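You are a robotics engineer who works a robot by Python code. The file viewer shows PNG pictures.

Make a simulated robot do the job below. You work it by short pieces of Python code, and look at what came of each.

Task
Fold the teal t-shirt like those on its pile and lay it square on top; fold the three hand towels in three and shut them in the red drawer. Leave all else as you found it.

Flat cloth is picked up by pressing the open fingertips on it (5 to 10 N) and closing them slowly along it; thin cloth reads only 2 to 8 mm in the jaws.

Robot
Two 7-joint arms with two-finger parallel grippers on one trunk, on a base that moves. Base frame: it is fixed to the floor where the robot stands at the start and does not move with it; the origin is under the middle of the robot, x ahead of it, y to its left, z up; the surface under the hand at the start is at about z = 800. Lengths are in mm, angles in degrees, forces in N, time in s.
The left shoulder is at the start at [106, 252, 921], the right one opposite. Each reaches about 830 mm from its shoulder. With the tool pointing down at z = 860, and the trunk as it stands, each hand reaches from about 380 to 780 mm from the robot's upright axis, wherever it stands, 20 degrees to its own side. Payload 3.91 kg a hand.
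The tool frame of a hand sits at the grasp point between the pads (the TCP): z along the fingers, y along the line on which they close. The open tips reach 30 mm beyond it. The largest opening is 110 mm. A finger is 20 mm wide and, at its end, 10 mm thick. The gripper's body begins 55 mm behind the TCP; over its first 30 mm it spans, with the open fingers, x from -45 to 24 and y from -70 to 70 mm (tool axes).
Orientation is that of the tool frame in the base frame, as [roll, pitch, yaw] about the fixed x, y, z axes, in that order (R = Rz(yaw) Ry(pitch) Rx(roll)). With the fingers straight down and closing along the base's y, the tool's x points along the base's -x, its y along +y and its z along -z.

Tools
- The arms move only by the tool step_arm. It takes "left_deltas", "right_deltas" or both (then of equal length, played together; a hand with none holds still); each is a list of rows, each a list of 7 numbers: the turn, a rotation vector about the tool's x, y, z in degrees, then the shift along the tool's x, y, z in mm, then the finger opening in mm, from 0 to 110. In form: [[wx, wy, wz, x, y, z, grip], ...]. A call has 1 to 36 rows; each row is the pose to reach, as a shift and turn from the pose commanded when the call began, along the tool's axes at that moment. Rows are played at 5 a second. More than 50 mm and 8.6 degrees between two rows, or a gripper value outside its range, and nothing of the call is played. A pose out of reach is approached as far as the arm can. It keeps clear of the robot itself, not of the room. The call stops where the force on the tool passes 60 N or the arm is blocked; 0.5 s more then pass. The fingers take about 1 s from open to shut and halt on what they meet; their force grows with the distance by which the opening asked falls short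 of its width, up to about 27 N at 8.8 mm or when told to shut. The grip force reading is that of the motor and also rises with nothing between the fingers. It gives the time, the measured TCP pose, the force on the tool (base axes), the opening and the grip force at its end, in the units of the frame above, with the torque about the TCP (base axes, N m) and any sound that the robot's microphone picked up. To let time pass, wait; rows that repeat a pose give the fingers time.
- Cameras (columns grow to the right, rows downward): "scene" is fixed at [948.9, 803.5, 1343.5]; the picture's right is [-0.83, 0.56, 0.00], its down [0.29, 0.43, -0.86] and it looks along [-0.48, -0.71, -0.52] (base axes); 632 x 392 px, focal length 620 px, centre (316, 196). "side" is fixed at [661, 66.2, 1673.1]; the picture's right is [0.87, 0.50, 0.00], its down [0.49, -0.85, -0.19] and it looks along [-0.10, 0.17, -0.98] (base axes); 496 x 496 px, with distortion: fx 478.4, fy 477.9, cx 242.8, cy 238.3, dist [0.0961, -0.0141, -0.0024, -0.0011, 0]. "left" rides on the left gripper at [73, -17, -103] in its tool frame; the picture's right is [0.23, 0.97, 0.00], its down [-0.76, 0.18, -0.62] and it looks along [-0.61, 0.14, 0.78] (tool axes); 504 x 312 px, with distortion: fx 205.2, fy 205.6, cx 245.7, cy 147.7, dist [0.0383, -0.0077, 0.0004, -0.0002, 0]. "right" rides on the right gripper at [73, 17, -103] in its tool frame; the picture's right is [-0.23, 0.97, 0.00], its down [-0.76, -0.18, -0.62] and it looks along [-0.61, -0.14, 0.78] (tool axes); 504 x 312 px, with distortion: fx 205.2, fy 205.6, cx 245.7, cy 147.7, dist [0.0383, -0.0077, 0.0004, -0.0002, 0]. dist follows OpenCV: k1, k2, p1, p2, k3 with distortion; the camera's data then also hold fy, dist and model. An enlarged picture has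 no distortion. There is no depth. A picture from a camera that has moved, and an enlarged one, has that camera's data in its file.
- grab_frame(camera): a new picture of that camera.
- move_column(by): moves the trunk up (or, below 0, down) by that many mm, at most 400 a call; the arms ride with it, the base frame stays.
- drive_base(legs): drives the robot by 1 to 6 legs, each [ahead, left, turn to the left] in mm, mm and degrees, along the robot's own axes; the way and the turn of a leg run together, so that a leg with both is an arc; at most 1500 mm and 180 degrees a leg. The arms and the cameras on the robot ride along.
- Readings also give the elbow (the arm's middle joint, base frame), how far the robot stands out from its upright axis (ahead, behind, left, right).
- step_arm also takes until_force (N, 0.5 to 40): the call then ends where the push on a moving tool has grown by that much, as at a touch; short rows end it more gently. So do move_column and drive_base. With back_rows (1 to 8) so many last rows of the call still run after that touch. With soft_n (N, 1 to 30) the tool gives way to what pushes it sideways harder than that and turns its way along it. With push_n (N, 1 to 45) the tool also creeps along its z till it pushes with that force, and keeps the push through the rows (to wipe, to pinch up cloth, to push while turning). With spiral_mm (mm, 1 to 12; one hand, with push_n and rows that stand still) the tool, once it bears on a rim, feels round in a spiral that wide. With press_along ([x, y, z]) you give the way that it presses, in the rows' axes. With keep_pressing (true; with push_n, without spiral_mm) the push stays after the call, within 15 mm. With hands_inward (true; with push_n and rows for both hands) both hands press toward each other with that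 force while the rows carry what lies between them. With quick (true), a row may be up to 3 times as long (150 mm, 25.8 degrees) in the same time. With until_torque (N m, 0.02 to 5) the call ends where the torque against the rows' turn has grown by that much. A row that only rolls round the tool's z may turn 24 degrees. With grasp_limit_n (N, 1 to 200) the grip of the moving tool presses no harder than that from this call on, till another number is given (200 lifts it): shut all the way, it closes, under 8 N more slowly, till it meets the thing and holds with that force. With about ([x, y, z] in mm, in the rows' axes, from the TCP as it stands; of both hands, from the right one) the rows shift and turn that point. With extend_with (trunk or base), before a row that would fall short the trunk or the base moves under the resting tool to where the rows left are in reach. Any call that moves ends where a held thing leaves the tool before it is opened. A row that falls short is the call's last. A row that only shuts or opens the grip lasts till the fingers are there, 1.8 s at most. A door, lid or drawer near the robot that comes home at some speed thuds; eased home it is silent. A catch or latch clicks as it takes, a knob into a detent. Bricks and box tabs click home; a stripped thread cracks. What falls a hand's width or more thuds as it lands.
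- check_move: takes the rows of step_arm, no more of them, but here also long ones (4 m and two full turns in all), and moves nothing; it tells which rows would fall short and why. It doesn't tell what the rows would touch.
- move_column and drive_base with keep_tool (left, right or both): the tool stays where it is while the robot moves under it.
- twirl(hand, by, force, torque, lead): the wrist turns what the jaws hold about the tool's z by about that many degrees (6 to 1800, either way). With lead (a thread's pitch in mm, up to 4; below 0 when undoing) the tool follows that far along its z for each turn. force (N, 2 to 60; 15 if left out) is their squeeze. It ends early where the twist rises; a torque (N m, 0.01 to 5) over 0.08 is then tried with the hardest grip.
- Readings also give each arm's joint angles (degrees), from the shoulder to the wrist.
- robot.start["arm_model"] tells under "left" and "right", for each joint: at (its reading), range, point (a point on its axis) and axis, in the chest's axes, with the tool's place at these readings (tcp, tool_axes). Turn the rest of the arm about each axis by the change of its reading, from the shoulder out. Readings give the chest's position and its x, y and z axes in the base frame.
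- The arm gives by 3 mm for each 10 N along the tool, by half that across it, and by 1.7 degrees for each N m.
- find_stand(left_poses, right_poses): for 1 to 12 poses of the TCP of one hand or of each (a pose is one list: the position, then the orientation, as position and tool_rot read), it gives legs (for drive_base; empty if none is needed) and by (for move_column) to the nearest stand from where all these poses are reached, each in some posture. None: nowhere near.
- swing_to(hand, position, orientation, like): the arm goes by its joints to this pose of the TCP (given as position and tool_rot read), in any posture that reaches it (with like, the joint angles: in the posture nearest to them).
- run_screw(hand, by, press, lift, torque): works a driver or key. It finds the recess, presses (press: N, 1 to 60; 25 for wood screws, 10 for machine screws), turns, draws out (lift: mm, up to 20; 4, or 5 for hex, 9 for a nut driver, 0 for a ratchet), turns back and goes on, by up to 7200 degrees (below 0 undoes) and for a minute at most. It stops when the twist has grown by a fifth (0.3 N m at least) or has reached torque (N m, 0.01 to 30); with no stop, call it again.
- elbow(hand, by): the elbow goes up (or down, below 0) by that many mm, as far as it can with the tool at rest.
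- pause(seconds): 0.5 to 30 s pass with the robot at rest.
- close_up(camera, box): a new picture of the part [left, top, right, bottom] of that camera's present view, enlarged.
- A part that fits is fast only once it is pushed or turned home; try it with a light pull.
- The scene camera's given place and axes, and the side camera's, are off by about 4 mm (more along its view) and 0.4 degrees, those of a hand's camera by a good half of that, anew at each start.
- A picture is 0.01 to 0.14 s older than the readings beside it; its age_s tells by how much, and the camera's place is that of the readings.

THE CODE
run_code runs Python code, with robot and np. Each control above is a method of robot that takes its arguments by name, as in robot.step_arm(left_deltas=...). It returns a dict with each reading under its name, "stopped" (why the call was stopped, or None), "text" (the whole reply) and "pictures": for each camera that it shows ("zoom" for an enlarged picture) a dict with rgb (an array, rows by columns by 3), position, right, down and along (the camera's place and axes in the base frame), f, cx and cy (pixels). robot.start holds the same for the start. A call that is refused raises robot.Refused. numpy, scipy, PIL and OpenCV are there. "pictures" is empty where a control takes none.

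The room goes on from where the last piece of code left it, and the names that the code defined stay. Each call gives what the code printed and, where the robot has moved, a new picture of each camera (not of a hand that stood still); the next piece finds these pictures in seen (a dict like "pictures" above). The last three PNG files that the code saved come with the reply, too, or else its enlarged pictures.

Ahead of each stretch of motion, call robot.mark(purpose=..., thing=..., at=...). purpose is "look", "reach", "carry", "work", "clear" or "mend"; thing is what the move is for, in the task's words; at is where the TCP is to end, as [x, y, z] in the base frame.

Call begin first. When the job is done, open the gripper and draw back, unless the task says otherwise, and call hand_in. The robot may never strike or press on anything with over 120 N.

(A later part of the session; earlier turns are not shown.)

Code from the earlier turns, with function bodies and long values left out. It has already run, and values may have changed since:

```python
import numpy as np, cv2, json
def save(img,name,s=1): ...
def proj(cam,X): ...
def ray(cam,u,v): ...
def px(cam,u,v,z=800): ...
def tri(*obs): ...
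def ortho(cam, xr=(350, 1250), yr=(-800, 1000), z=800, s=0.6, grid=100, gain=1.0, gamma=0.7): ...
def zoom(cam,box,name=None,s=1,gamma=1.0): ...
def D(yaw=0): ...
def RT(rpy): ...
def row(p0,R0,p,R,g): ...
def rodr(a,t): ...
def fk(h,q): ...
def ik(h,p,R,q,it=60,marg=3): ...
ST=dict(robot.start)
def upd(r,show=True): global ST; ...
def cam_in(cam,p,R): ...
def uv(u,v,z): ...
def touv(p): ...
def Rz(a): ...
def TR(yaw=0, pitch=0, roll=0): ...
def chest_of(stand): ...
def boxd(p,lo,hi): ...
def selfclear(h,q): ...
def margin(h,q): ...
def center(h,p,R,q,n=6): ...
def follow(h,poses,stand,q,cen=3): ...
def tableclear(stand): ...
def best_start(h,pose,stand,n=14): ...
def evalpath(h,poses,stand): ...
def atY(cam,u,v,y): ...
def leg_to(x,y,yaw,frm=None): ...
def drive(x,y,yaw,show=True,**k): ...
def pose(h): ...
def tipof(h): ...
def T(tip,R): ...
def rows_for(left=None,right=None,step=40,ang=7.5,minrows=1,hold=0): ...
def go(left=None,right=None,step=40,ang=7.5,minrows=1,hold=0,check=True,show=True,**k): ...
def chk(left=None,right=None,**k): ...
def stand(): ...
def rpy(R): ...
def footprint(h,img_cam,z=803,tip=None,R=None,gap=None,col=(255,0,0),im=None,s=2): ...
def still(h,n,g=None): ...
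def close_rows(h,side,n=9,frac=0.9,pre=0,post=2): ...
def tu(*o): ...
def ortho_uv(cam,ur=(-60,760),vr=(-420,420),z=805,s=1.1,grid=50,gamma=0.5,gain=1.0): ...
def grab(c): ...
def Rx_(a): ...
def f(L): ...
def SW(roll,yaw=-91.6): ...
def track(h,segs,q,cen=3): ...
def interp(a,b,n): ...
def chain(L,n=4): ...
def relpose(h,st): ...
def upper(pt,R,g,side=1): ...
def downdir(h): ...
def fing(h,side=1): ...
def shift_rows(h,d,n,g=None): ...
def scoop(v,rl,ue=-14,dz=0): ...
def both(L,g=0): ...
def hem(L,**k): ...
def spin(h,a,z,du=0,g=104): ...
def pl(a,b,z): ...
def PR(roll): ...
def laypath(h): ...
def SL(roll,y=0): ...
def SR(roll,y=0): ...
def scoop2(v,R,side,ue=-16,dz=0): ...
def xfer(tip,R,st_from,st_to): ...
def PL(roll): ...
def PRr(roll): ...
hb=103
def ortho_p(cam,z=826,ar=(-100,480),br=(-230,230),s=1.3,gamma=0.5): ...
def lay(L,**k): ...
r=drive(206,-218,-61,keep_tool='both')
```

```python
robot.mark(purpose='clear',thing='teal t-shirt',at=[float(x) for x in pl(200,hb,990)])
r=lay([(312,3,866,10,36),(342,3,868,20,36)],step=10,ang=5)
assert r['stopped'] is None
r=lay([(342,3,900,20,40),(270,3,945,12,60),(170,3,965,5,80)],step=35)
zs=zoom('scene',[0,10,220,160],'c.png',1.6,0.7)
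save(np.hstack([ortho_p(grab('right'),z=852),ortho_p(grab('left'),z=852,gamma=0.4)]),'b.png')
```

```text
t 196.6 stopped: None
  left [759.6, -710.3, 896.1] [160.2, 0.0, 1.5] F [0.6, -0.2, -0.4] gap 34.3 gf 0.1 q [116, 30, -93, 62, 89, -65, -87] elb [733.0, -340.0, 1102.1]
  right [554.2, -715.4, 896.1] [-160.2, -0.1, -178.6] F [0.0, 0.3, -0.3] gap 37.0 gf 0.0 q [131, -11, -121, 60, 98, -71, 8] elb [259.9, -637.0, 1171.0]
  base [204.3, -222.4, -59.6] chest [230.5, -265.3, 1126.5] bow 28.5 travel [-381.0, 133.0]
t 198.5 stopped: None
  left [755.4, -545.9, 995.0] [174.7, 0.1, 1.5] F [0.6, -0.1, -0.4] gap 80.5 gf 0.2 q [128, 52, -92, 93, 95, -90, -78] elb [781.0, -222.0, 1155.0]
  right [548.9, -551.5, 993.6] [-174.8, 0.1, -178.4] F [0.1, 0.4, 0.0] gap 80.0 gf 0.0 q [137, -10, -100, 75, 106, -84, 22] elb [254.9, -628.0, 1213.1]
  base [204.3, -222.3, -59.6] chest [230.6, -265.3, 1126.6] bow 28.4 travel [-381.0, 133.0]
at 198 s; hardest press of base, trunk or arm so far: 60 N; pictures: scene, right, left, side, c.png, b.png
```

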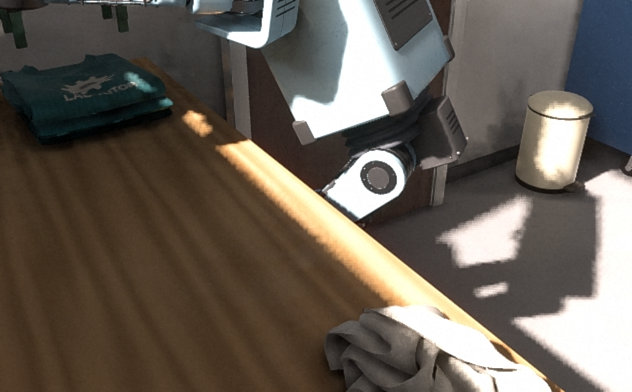

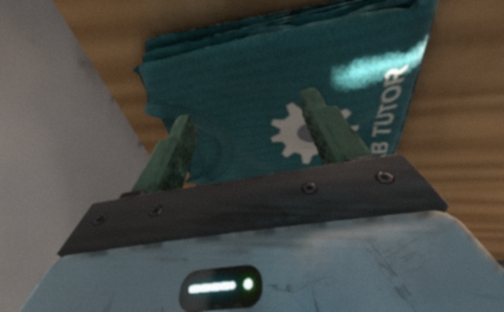

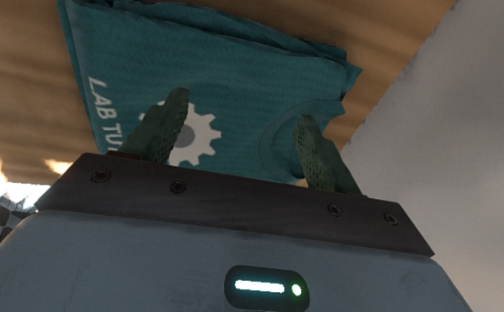

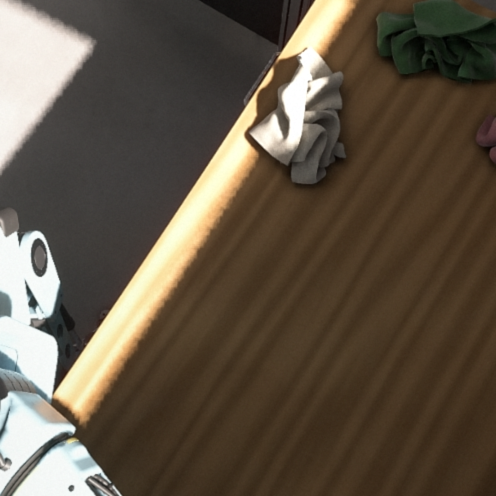

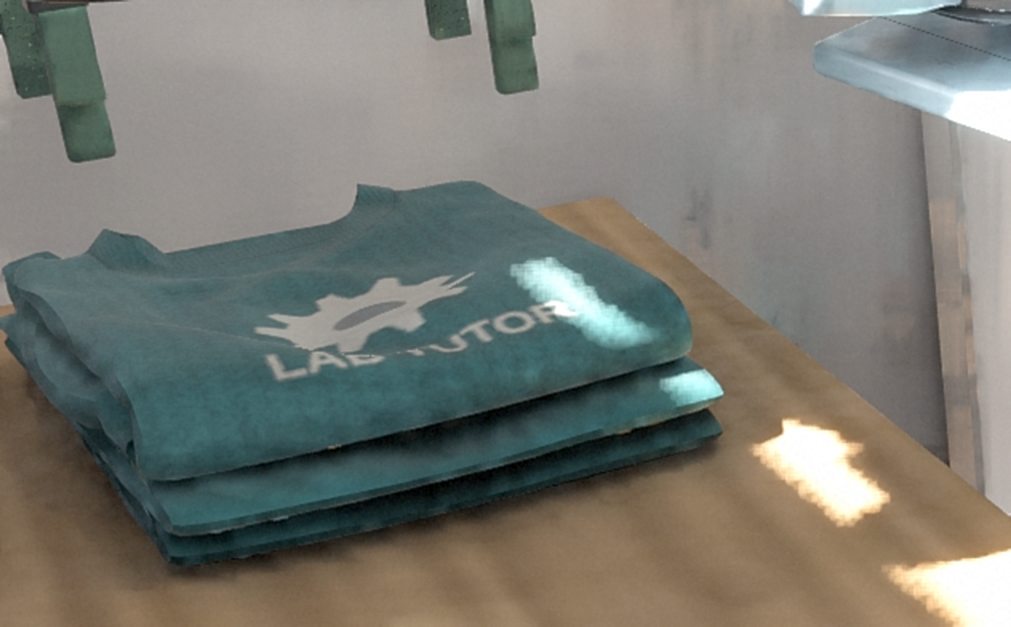

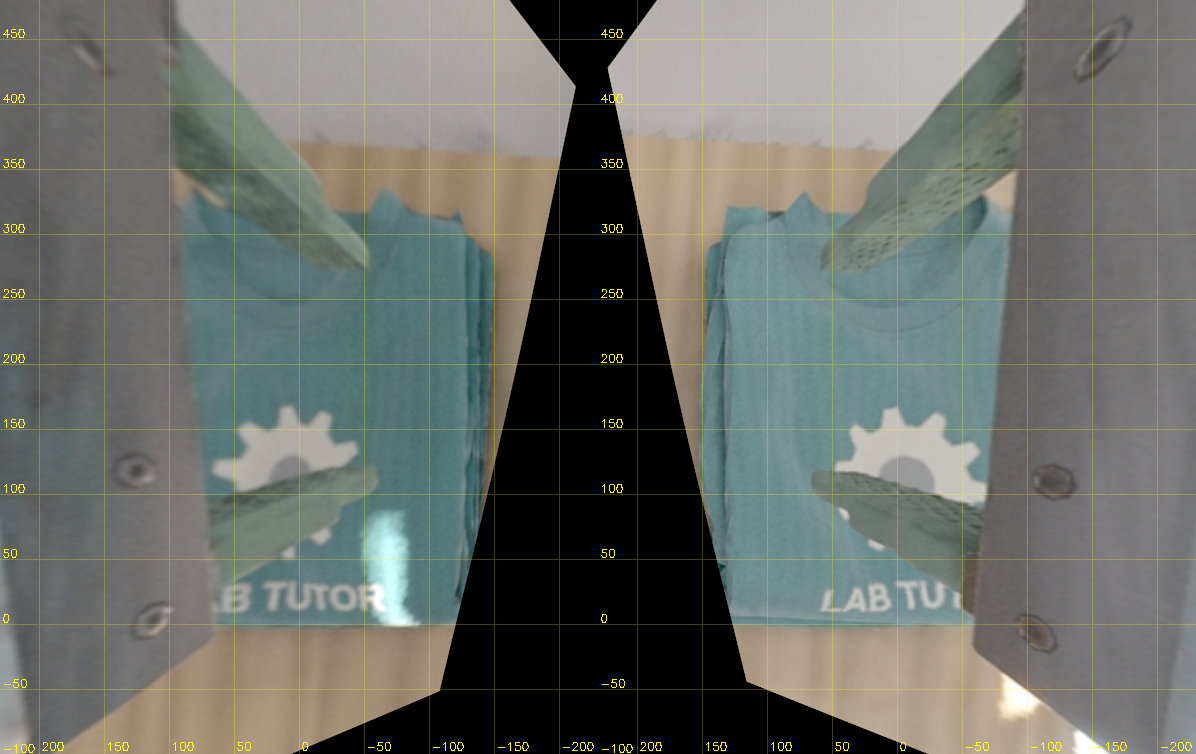

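```python
robot.mark(purpose='work',thing='teal t-shirt',at=[float(x) for x in pl(72,88,880)])
r=drive(204,-115,-56,show=False)
def pat(z,g=76,a=70,bb=84): return dict(left=[(pl(a,2+bb,z),PL(0),g)],right=[(pl(a,2-bb,z),PRr(0),g)])
A=pat(900);B=pat(856)
r=go(left=A['left']+B['left'],right=A['right']+B['right'],step=25)
r=upd(robot.step_arm(left_deltas=still('left',7),right_deltas=still('right',7),push_n=9))
print(tipof('left'),tipof('right'))
zs=zoom('scene',[0,10,220,160],'a.png',1.6,0.7)
r=go(**pat(965),step=35)
zs=zoom('scene',[0,10,220,160],'c.png',1.6,0.7)
save(np.hstack([ortho_p(grab('right'),z=852),ortho_p(grab('left'),z=852,gamma=0.4)]),'b.png')
```

```text
t 203.3 stopped: None
  left [732.8, -449.1, 886.8] [179.9, -0.2, 1.6] F [0.0, 0.0, 0.3] gap 75.7 gf 0.0 q [120, 41, -98, 87, 91, -82, -76] elb [764.9, -145.1, 1116.0]
  right [564.1, -453.1, 886.9] [-179.9, 0.2, -178.3] F [0.2, 0.4, 1.3] gap 76.8 gf 0.2 q [117, -6, -95, 73, 90, -85, 22] elb [271.1, -547.1, 1103.9]
  base [202.5, -113.5, -55.8] chest [233.2, -155.3, 1124.5] bow 28.6 travel [-379.0, 136.0]
t 205.4 stopped: None
  left [731.7, -449.5, 878.1] [179.8, -0.3, 1.7] F [0.4, 1.0, 6.4] gap 75.7 gf 0.0 q [119, 40, -98, 87, 90, -82, -76] elb [765.1, -146.1, 1110.9]
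  right [564.5, -452.3, 881.1] [179.9, 0.0, -178.4] F [0.4, -0.3, 8.7] gap 74.1 gf 1.5 q [116, -6, -95, 73, 89, -85, 22] elb [271.8, -546.0, 1099.0]
  base [202.5, -113.5, -55.8] chest [232.5, -154.8, 1124.5] bow 28.6 travel [-379.0, 136.0]
[ 731.9 -449.6  848.1] [ 564.5 -452.2  851.1]
t 207.1 stopped: None
  left [734.8, -449.8, 991.0] [-179.8, 0.3, 1.2] F [0.5, -0.1, -0.6] gap 75.7 gf 0.0 q [129, 40, -94, 85, 98, -94, -78] elb [763.0, -143.9, 1159.0]
  right [564.8, -454.7, 991.5] [-179.9, 0.1, -178.4] F [0.2, 0.2, -0.4] gap 76.6 gf 0.0 q [126, -6, -88, 72, 97, -94, 21] elb [270.2, -544.1, 1158.0]
  base [202.5, -113.5, -55.8] chest [233.6, -155.8, 1123.0] bow 28.8 travel [-379.0, 136.0]
at 207 s; hardest press of base, trunk or arm so far: 60 N; pictures: scene, right, left, side, a.png, c.png, b.png
```

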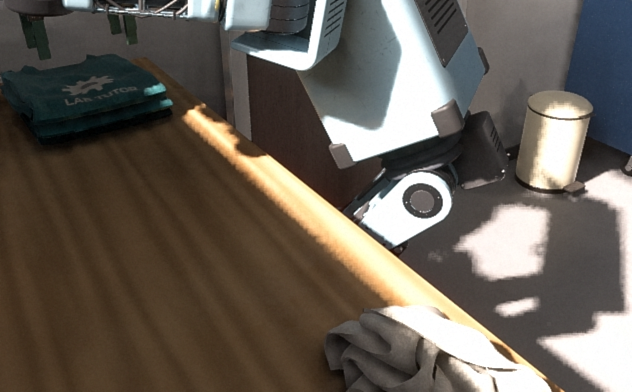

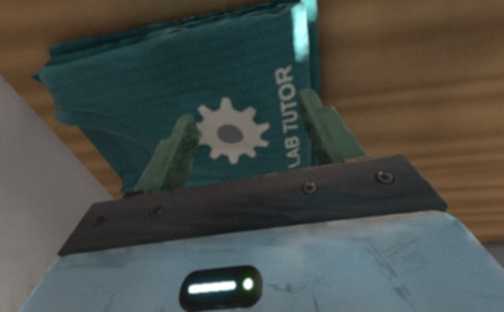

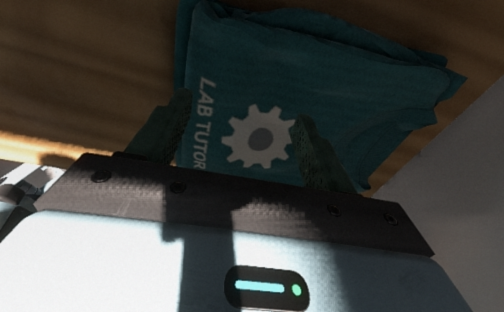

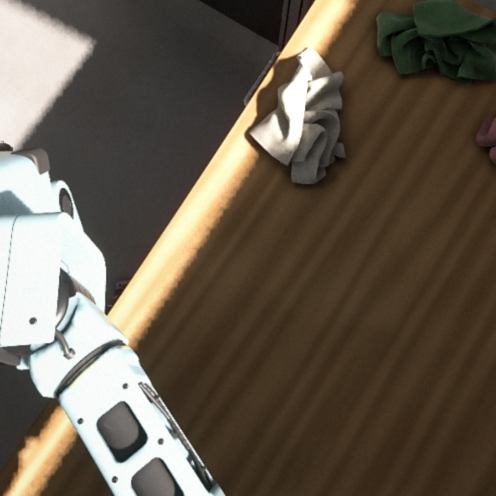

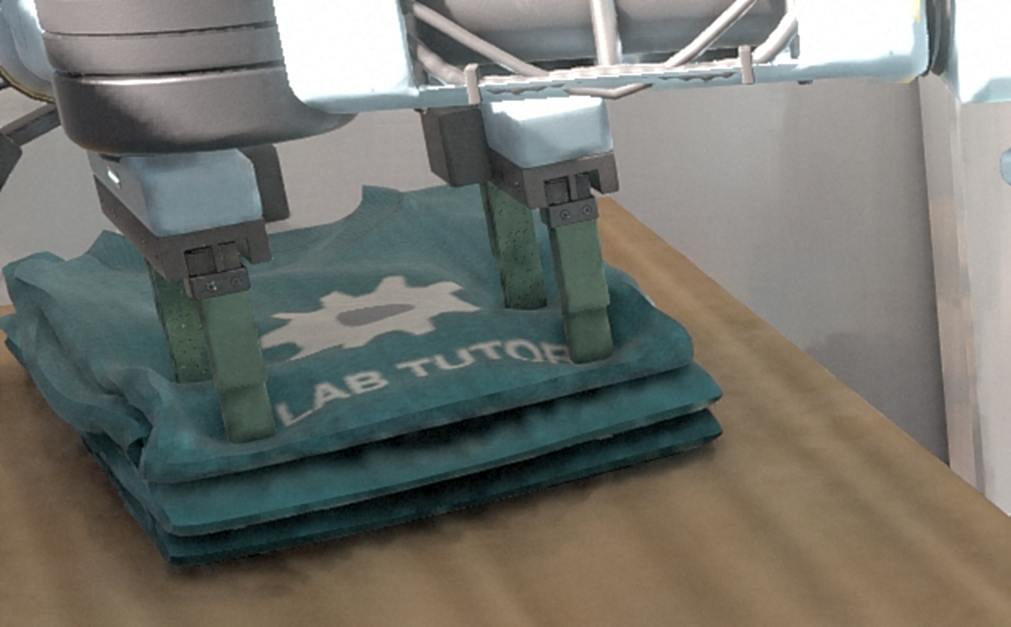

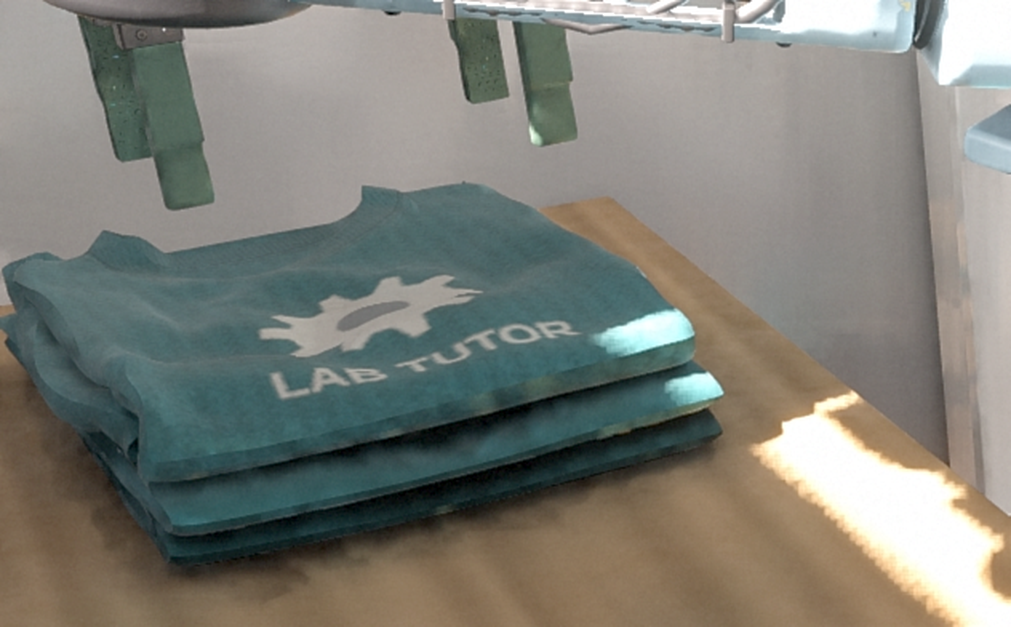

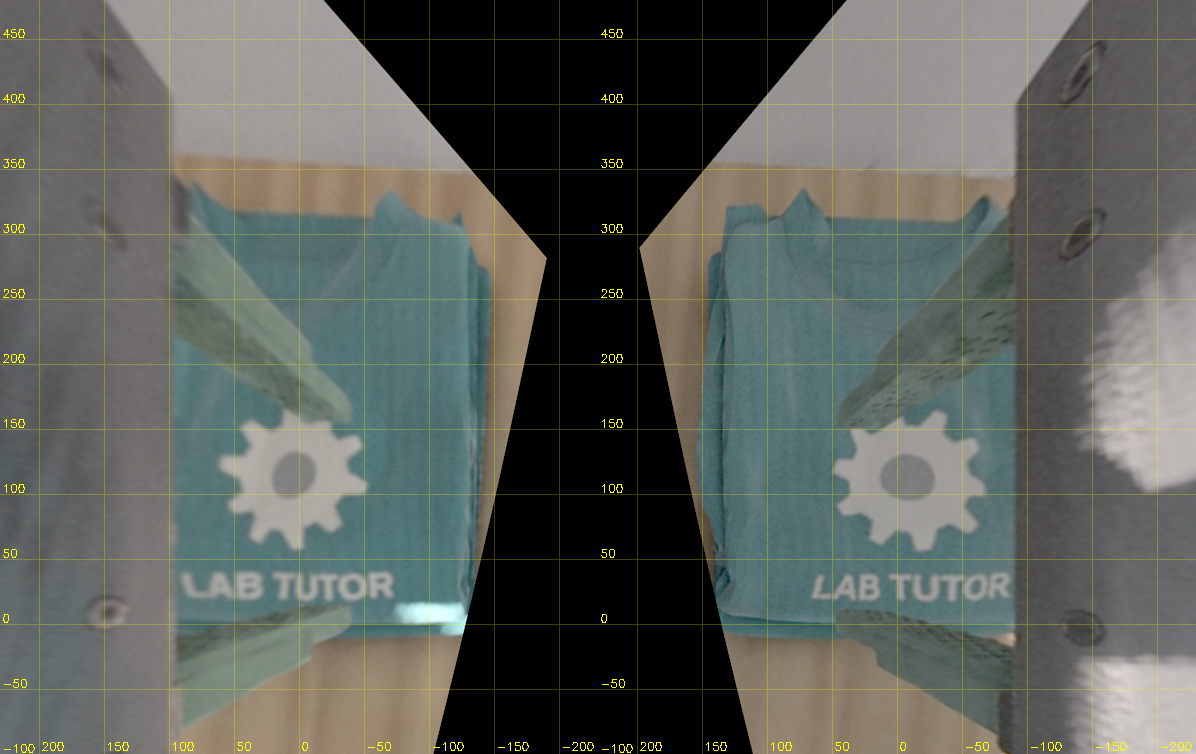

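```python
zw=zoom('side',[225,40,375,190],'a.png',2,0.9);zw2=zoom('scene',[315,265,565,392],'b.png',1.8,0.8);zg=zoom('side',[366,0,496,130],'c.png',2,0.5)
```

```text
at 207 s; hardest press of base, trunk or arm so far: 60 N; pictures: a.png, b.png, c.png
```

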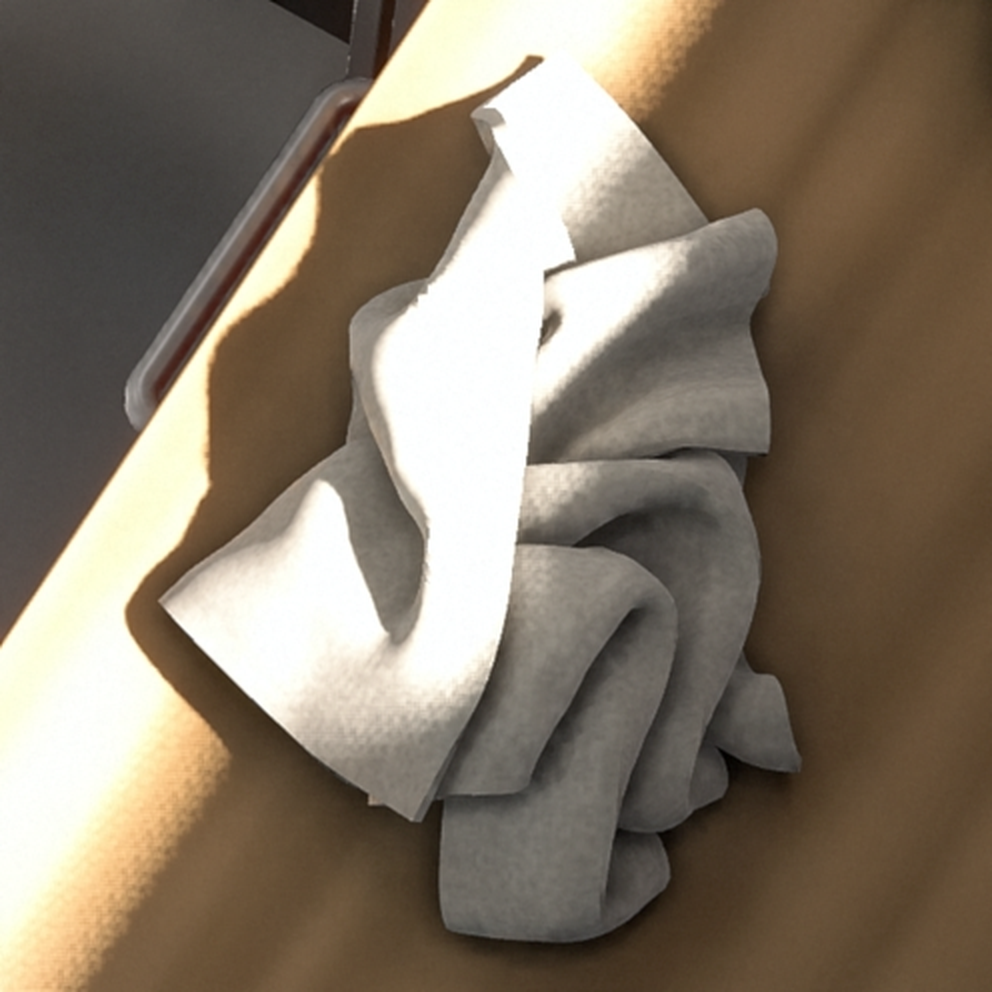

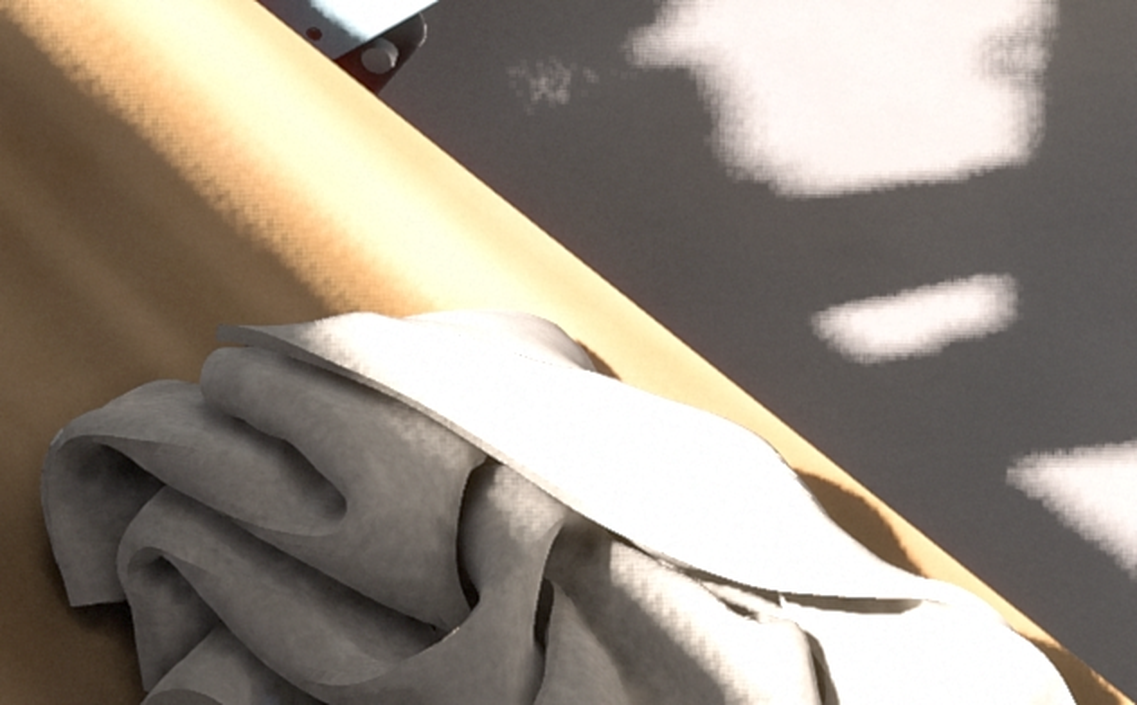

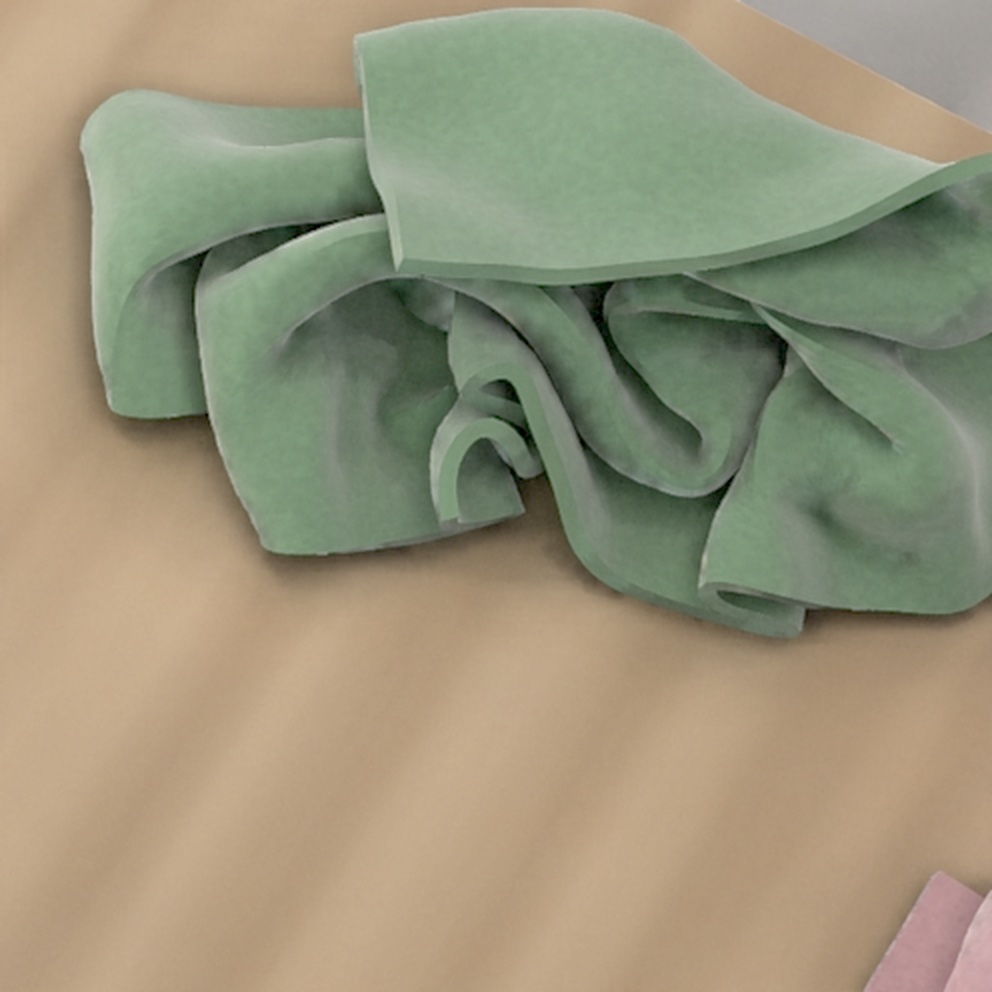

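```python
def t2(a,b): return tri((zw,a[0]/2,a[1]/2),(zw2,b[0]/1.8,b[1]/1.8))
print('corner',t2((418,820),(220,328)))
print('fold under, left end',t2((445,797),(215,355)),'right end',t2((527,792),(205,400)))
print('loop',t2((605,935),(60,440)),t2((445,925),(165,382)))
print('near point',t2((160,600),(590,365)))
print('far corner',t2((800,770),(150,700)))
# epipolar overlay of the edge e1
im=cv2.resize(zw2['rgb'],None,fx=1.8,fy=1.8)
for (u,v),c in zip([(418,820),(455,735),(497,650),(515,540),(340,770),(250,685),(160,600)],[(255,0,0),(0,255,0),(0,0,255),(255,255,0),(255,0,255),(0,255,255),(255,128,0)]):
    for z in range(800,881,10):
        p=proj(zw2,px(zw,u/2,v/2,z))*1.8; cv2.circle(im,(int(p[0]),int(p[1])),4 if z==850 else 2,c,-1)
    print((u,v),px(zw,u/2,v/2,850))
save(im,'a.png')
```

```text
corner (array([582.7, 366.3, 840.5]), [0.1, 0.1])
fold under, left end (array([588. , 374.6, 840.7]), [2.2, 2.2]) right end (array([604.6, 387.7, 842.8]), [0.3, 0.3])
loop (array([639.6, 368. , 831.3]), [3.5, 3.5]) (array([597.3, 354. , 817.9]), [5.5, 5.5])
near point (array([479.8, 402.6, 801.6]), [1.6, 1.6])
far corner (array([664.6, 441.7, 820.7]), [2.7, 2.7])
(418, 820) [583.6 362.9 850. ]
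(455, 735) [580.6 389.2 850. ]
(497, 650) [578.6 416.6 850. ]
(515, 540) [567.4 447.4 850. ]
(340, 770) [558.3 364.7 850. ]
(250, 685) [525.  373.8 850. ]
(160, 600) [491.3 383.  850. ]
at 207 s; hardest press of base, trunk or arm so far: 60 N; pictures: a.png
```

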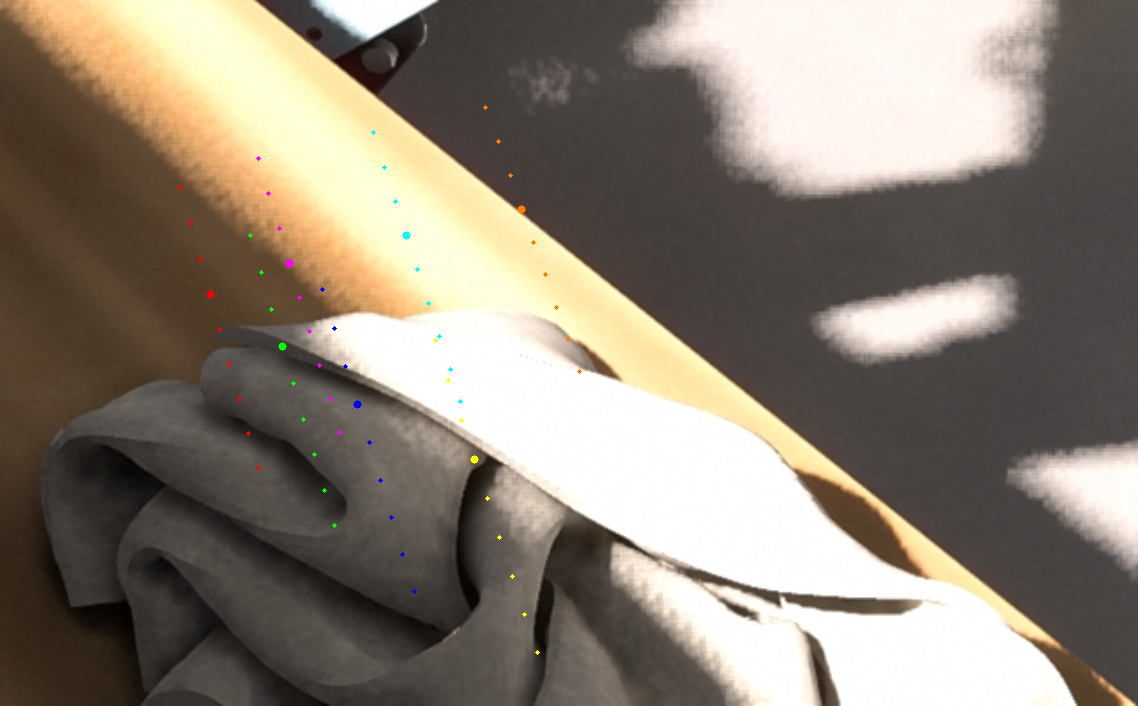

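```python
robot.mark(purpose='reach',thing='white hand towel',at=[567,365,855])
r=drive(125,0,27,show=False)
def HR(head,tilt): return TR(head+90,0,-tilt)   # right hand: tips toward heading, closing in that vertical plane, camera to the right
def HL(head,tilt): return TR(head-90,0,tilt)
RW=HR(95,62)
Lw=[([430,480,980],HL(30,10),80),([330,430,1000],HL(25,25),70)]
Rw=[([555,270,925],HR(70,35),60),([571,315,862],RW,44)]
chk(left=Lw,right=Rw)
print(stand(),tipof('left'),tipof('right'))
```

```text
17 left hand would fall short: row 17 (row 17: joint 4 at its end (1 is at the shoulder); short by 19.0 mm and 2.0 degrees; the last pose is in reach with the trunk moved by -100.0 mm; with extend_with the robot looks for a place from which the rows are in reach)
(131.1, -0.1, 27.4) [525.5 486.1 960.9] [510.4 317.1 961.2]
at 211 s; hardest press of base, trunk or arm so far: 60 N; pictures: scene, right, left, side
```

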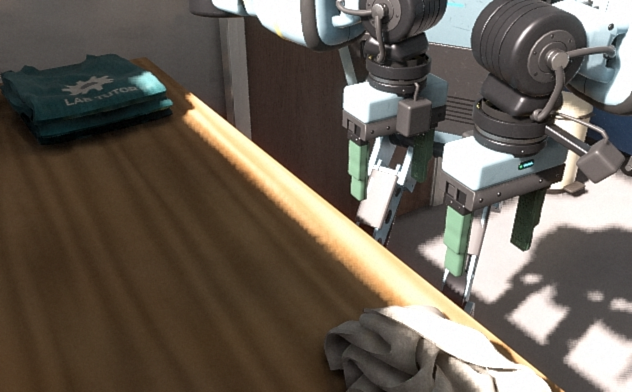

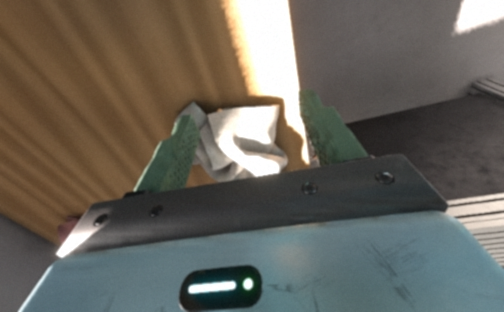

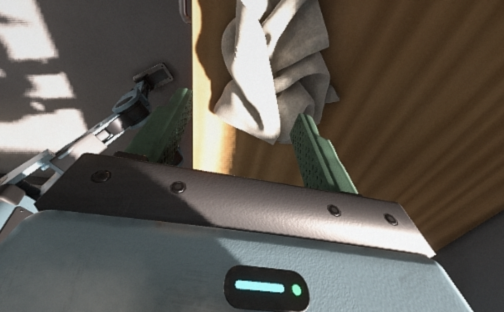

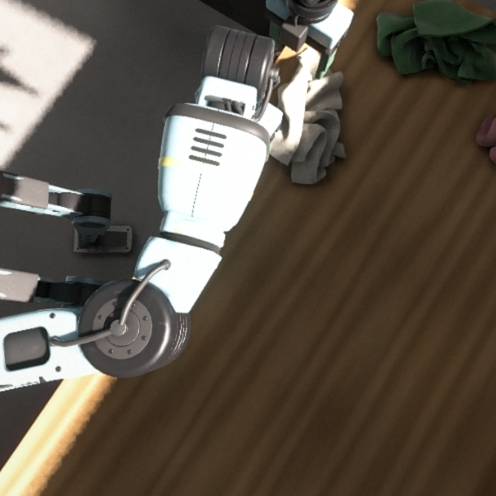

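```python
Lw=[([470,490,985],HL(15,8),76),([420,490,1005],HL(15,15),70)]
r=go(left=Lw,right=Rw,step=40)
zr=zoom('right',[130,0,370,150],'a.png',2,0.8)
```

```text
t 215.3 stopped: None
  left [412.6, 488.0, 1033.7] [165.1, -0.1, 105.0] F [0.2, 0.4, -0.6] gap 69.7 gf 0.0 q [135, 65, -90, 119, 93, -88, -49] elb [82.9, 586.1, 1161.0]
  right [573.0, 288.4, 876.4] [-118.1, -0.1, 5.1] F [-0.4, 0.0, -0.3] gap 43.7 gf 0.0 q [108, 28, -102, 102, 46, -16, -56] elb [632.0, -172.1, 1049.0]
  base [131.1, -0.0, 27.4] chest [173.9, 23.5, 1123.6] bow 28.7 travel [-378.0, 137.0]
at 215 s; hardest press of base, trunk or arm so far: 60 N; pictures: scene, right, left, side, a.png
```

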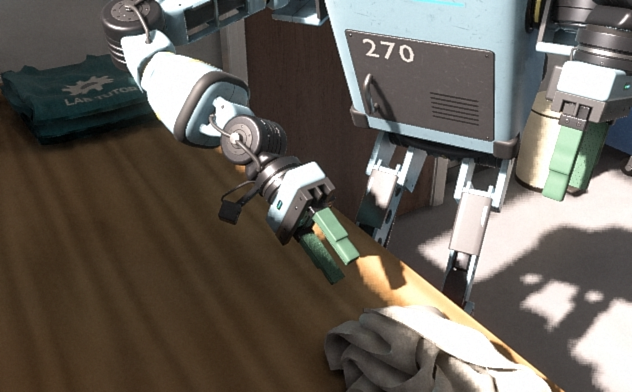

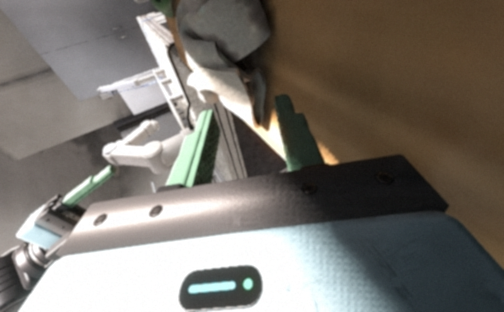

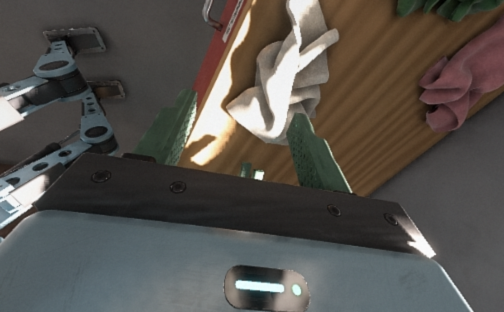

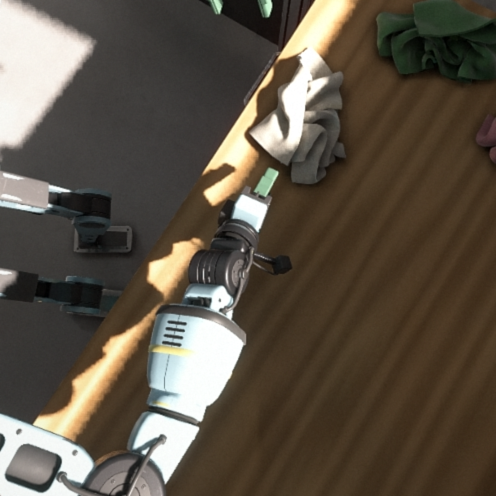

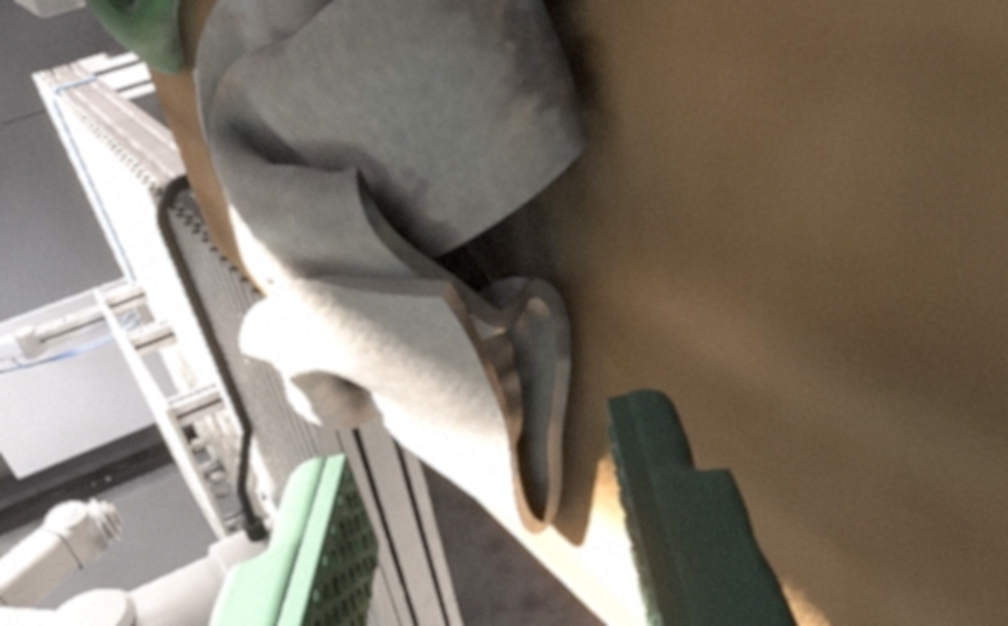

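```python
zr2=zoom('right',[205,40,300,135],'a.png',2,0.7)
print(zr2['rgb'].shape)
print('corner',tri((zr,447/2,285/2),(zw,418/2,820/2),(zw2,220/1.8,328/1.8)))
print('near',tri((zr,538/2,530/2),(zw,160/2,600/2)))
print('under bit',tri((zr,525/2,280/2),(zw,372/2,803/2)),tri((zr,500/2,325/2),(zw,372/2,803/2)))
print('fold under',tri((zr,357/2,170/2),(zw,527/2,792/2)))
```

```text
(313, 504, 3)
corner (array([582.8, 366.4, 840.7]), [0.1, 0.2, 0.1])
near (array([484.7, 396.5, 816. ]), [0.7, 0.7])
under bit (array([570. , 374.1, 817.5]), [3.5, 3.5]) (array([568.5, 368.4, 829.4]), [0.3, 0.3])
fold under (array([604.9, 385.7, 847.2]), [0.3, 0.3])
at 215 s; hardest press of base, trunk or arm so far: 60 N; pictures: a.png
```

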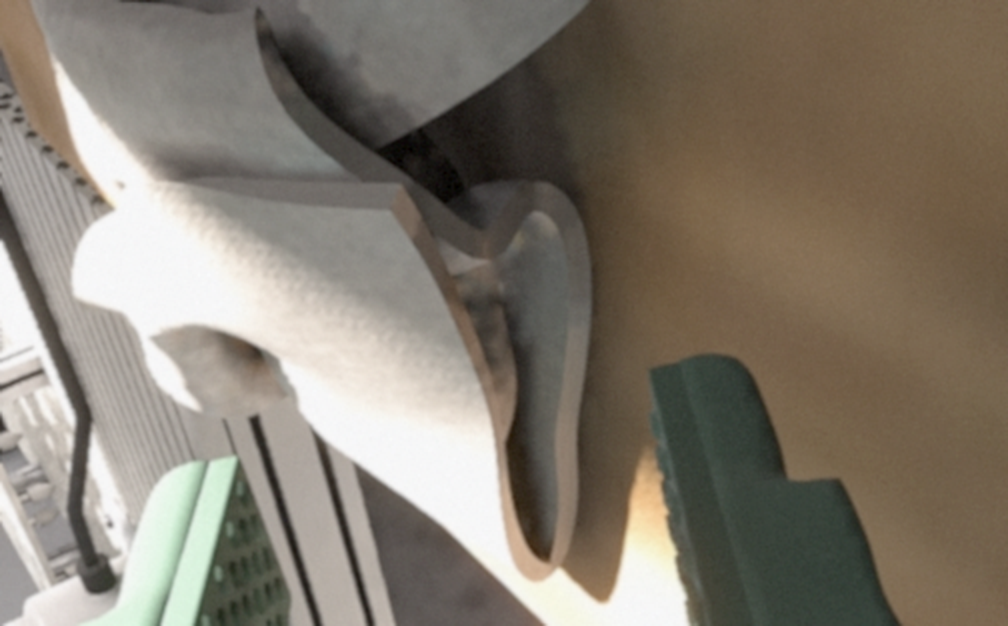

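```python
RW=HR(95,63)
def low(pt,R,g,side): return (upper(pt,R,g,side),R,g)
r=go(right=[low([556,345,833],RW,44,1),low([553,384,830],RW,44,1)],step=10)
zr2=zoom('right',[170,40,330,160],'a.png',2,0.7)
```

```text
t 217.4 stopped: None
  left [412.4, 487.7, 1033.9] [165.1, -0.1, 105.0] F [0.0, 0.5, -0.7] gap 69.7 gf 0.1 q [135, 65, -90, 119, 93, -88, -49] elb [82.9, 586.1, 1161.0]
  right [554.5, 367.8, 863.7] [-117.1, 0.4, 5.1] F [-0.3, -0.1, -0.5] gap 43.7 gf 0.0 q [105, 14, -101, 88, 46, -15, -55] elb [613.8, -94.9, 1031.8]
  base [131.1, -0.1, 27.4] chest [173.7, 23.4, 1123.6] bow 28.7 travel [-378.0, 137.0]
at 218 s; hardest press of base, trunk or arm so far: 60 N; pictures: scene, right, side, a.png
```

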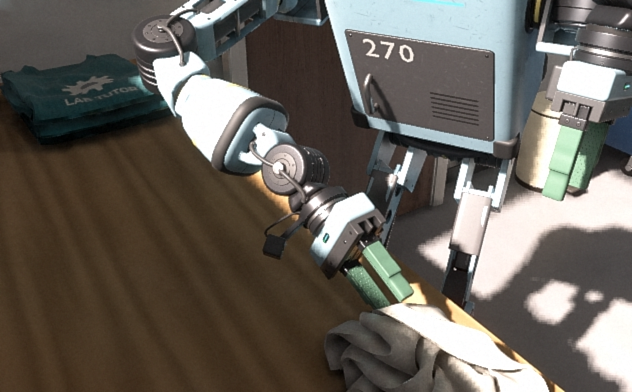

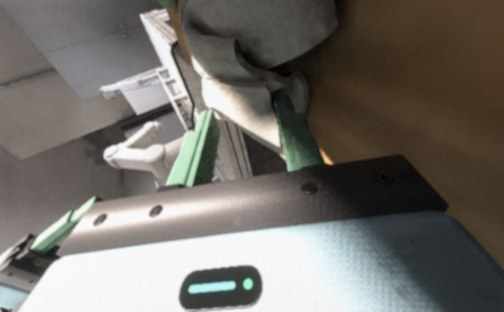

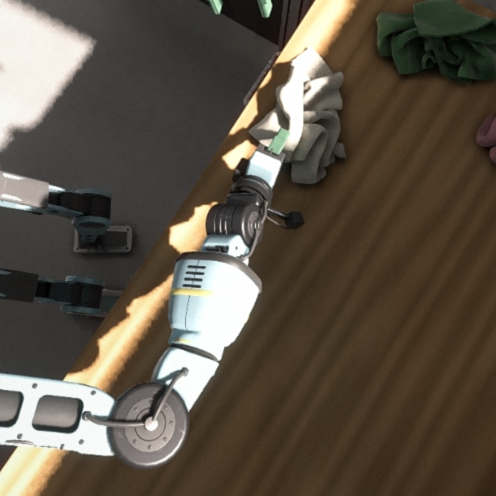

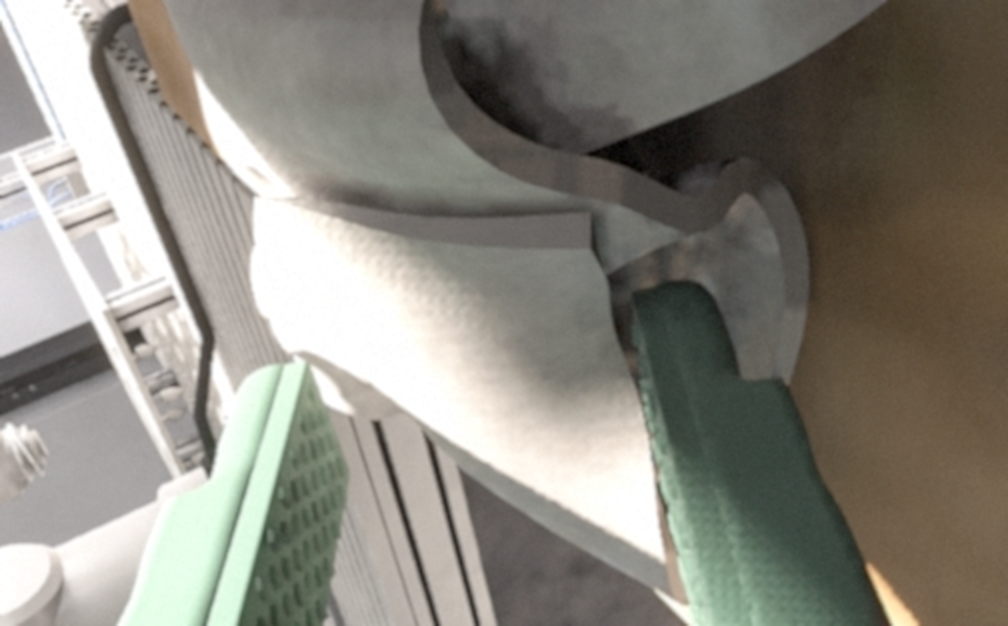

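```python
r=go(right=[low([553,389,840],RW,40,1),low([552,398,848],RW,24,1),low([552,398,851],RW,4,1)[:2]+(0,)],step=5,hold=3)
zr2=zoom('right',[170,40,330,160],'a.png',2,0.7);zw3=zoom('scene',[315,235,565,392],'b.png',1.8,0.8)
```

```text
t 219.4 stopped: None
  left [412.4, 487.8, 1033.9] [165.1, -0.1, 105.0] F [0.1, 0.4, -0.5] gap 69.7 gf 0.1 q [135, 65, -90, 119, 93, -88, -49] elb [82.9, 586.1, 1161.0]
  right [554.2, 372.0, 865.8] [-116.8, -0.1, 4.7] F [-0.3, 0.2, -0.3] gap 5.3 gf 10.7 q [105, 14, -100, 88, 45, -16, -55] elb [612.0, -92.0, 1030.2]
  base [131.1, -0.0, 27.4] chest [173.7, 23.4, 1123.6] bow 28.7 travel [-378.0, 137.0]
at 219 s; hardest press of base, trunk or arm so far: 60 N; pictures: scene, right, side, a.png, b.png
```

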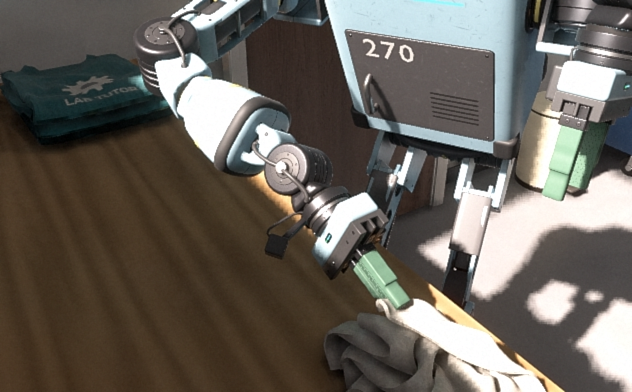

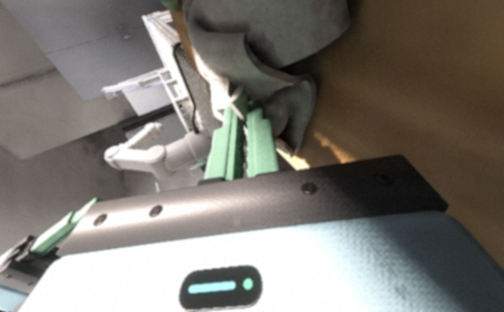

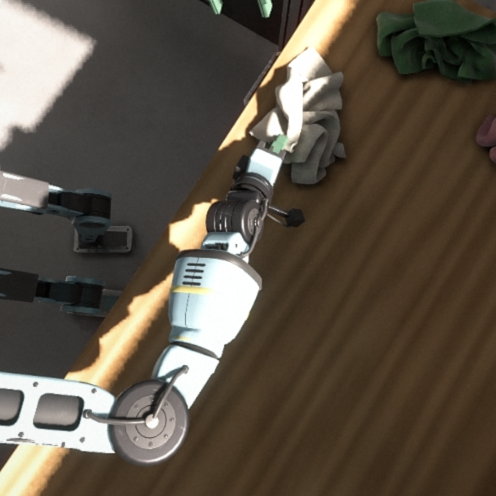

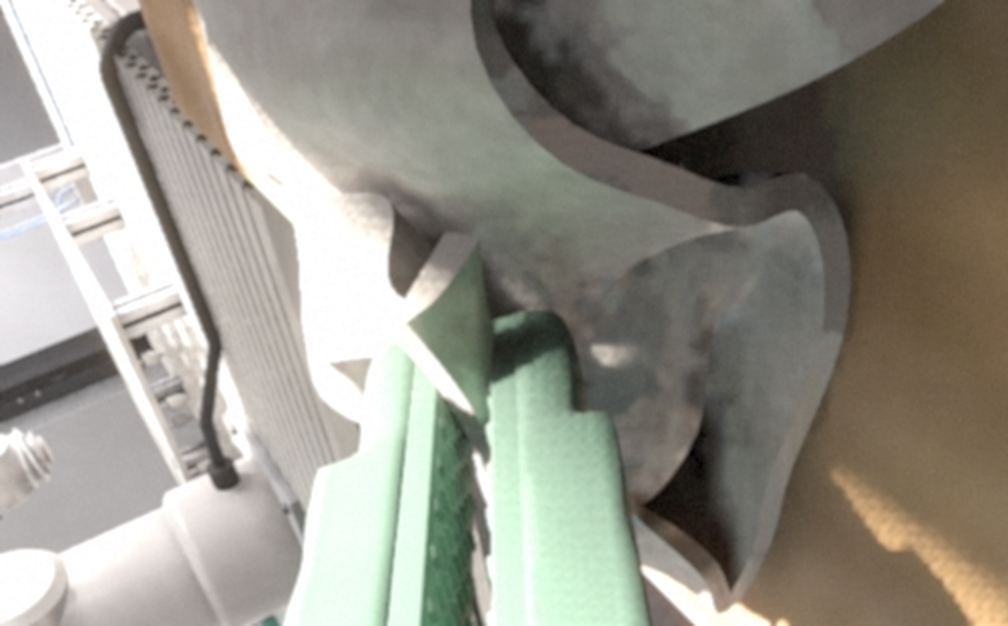

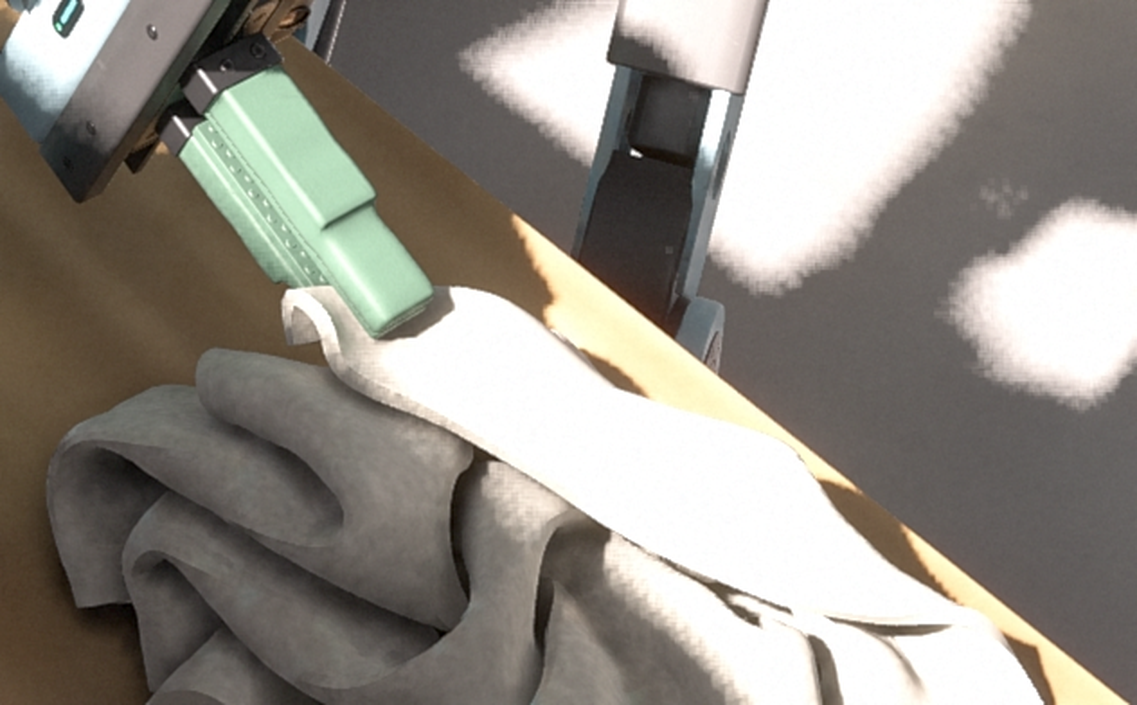

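```python
robot.mark(purpose='work',thing='white hand towel',at=[590,150,1330])
r=go(right=[([560,398,900],HR(95,58),0),([585,370,1020],HR(88,50),0),([600,270,1180],HR(70,48),0),([600,170,1320],HR(55,50),0)],step=30)
zs=zoom('scene',[130,0,450,330],'a.png',2,0.8)
```

```text
CHECK: right hand would fall short: row 16, 17, 18 (row 16: the arm would meet the robot's body; short by 7.0 mm and 1.0 degrees; another posture of the arm reaches the last pose; with extend_with the robot looks for a place from which the rows are in reach)
Traceback (most recent call last):
  File "code80", line 3, in <module>
    r=go(right=[([560,398,900],HR(95,58),0),([585,370,1020],HR(88,50),0),([600,270,1180],HR(70,48),0),([600,170,1320],HR(55,50),0)],step=30)
  File "code17", line 40, in go
    print('CHECK:',c); raise RuntimeError('short')
                       ^^^^^^^^^^^^^^^^^^^^^^^^^^^
RuntimeError: short
at 219 s; hardest press of base, trunk or arm so far: 60 N; pictures: scene, side
```

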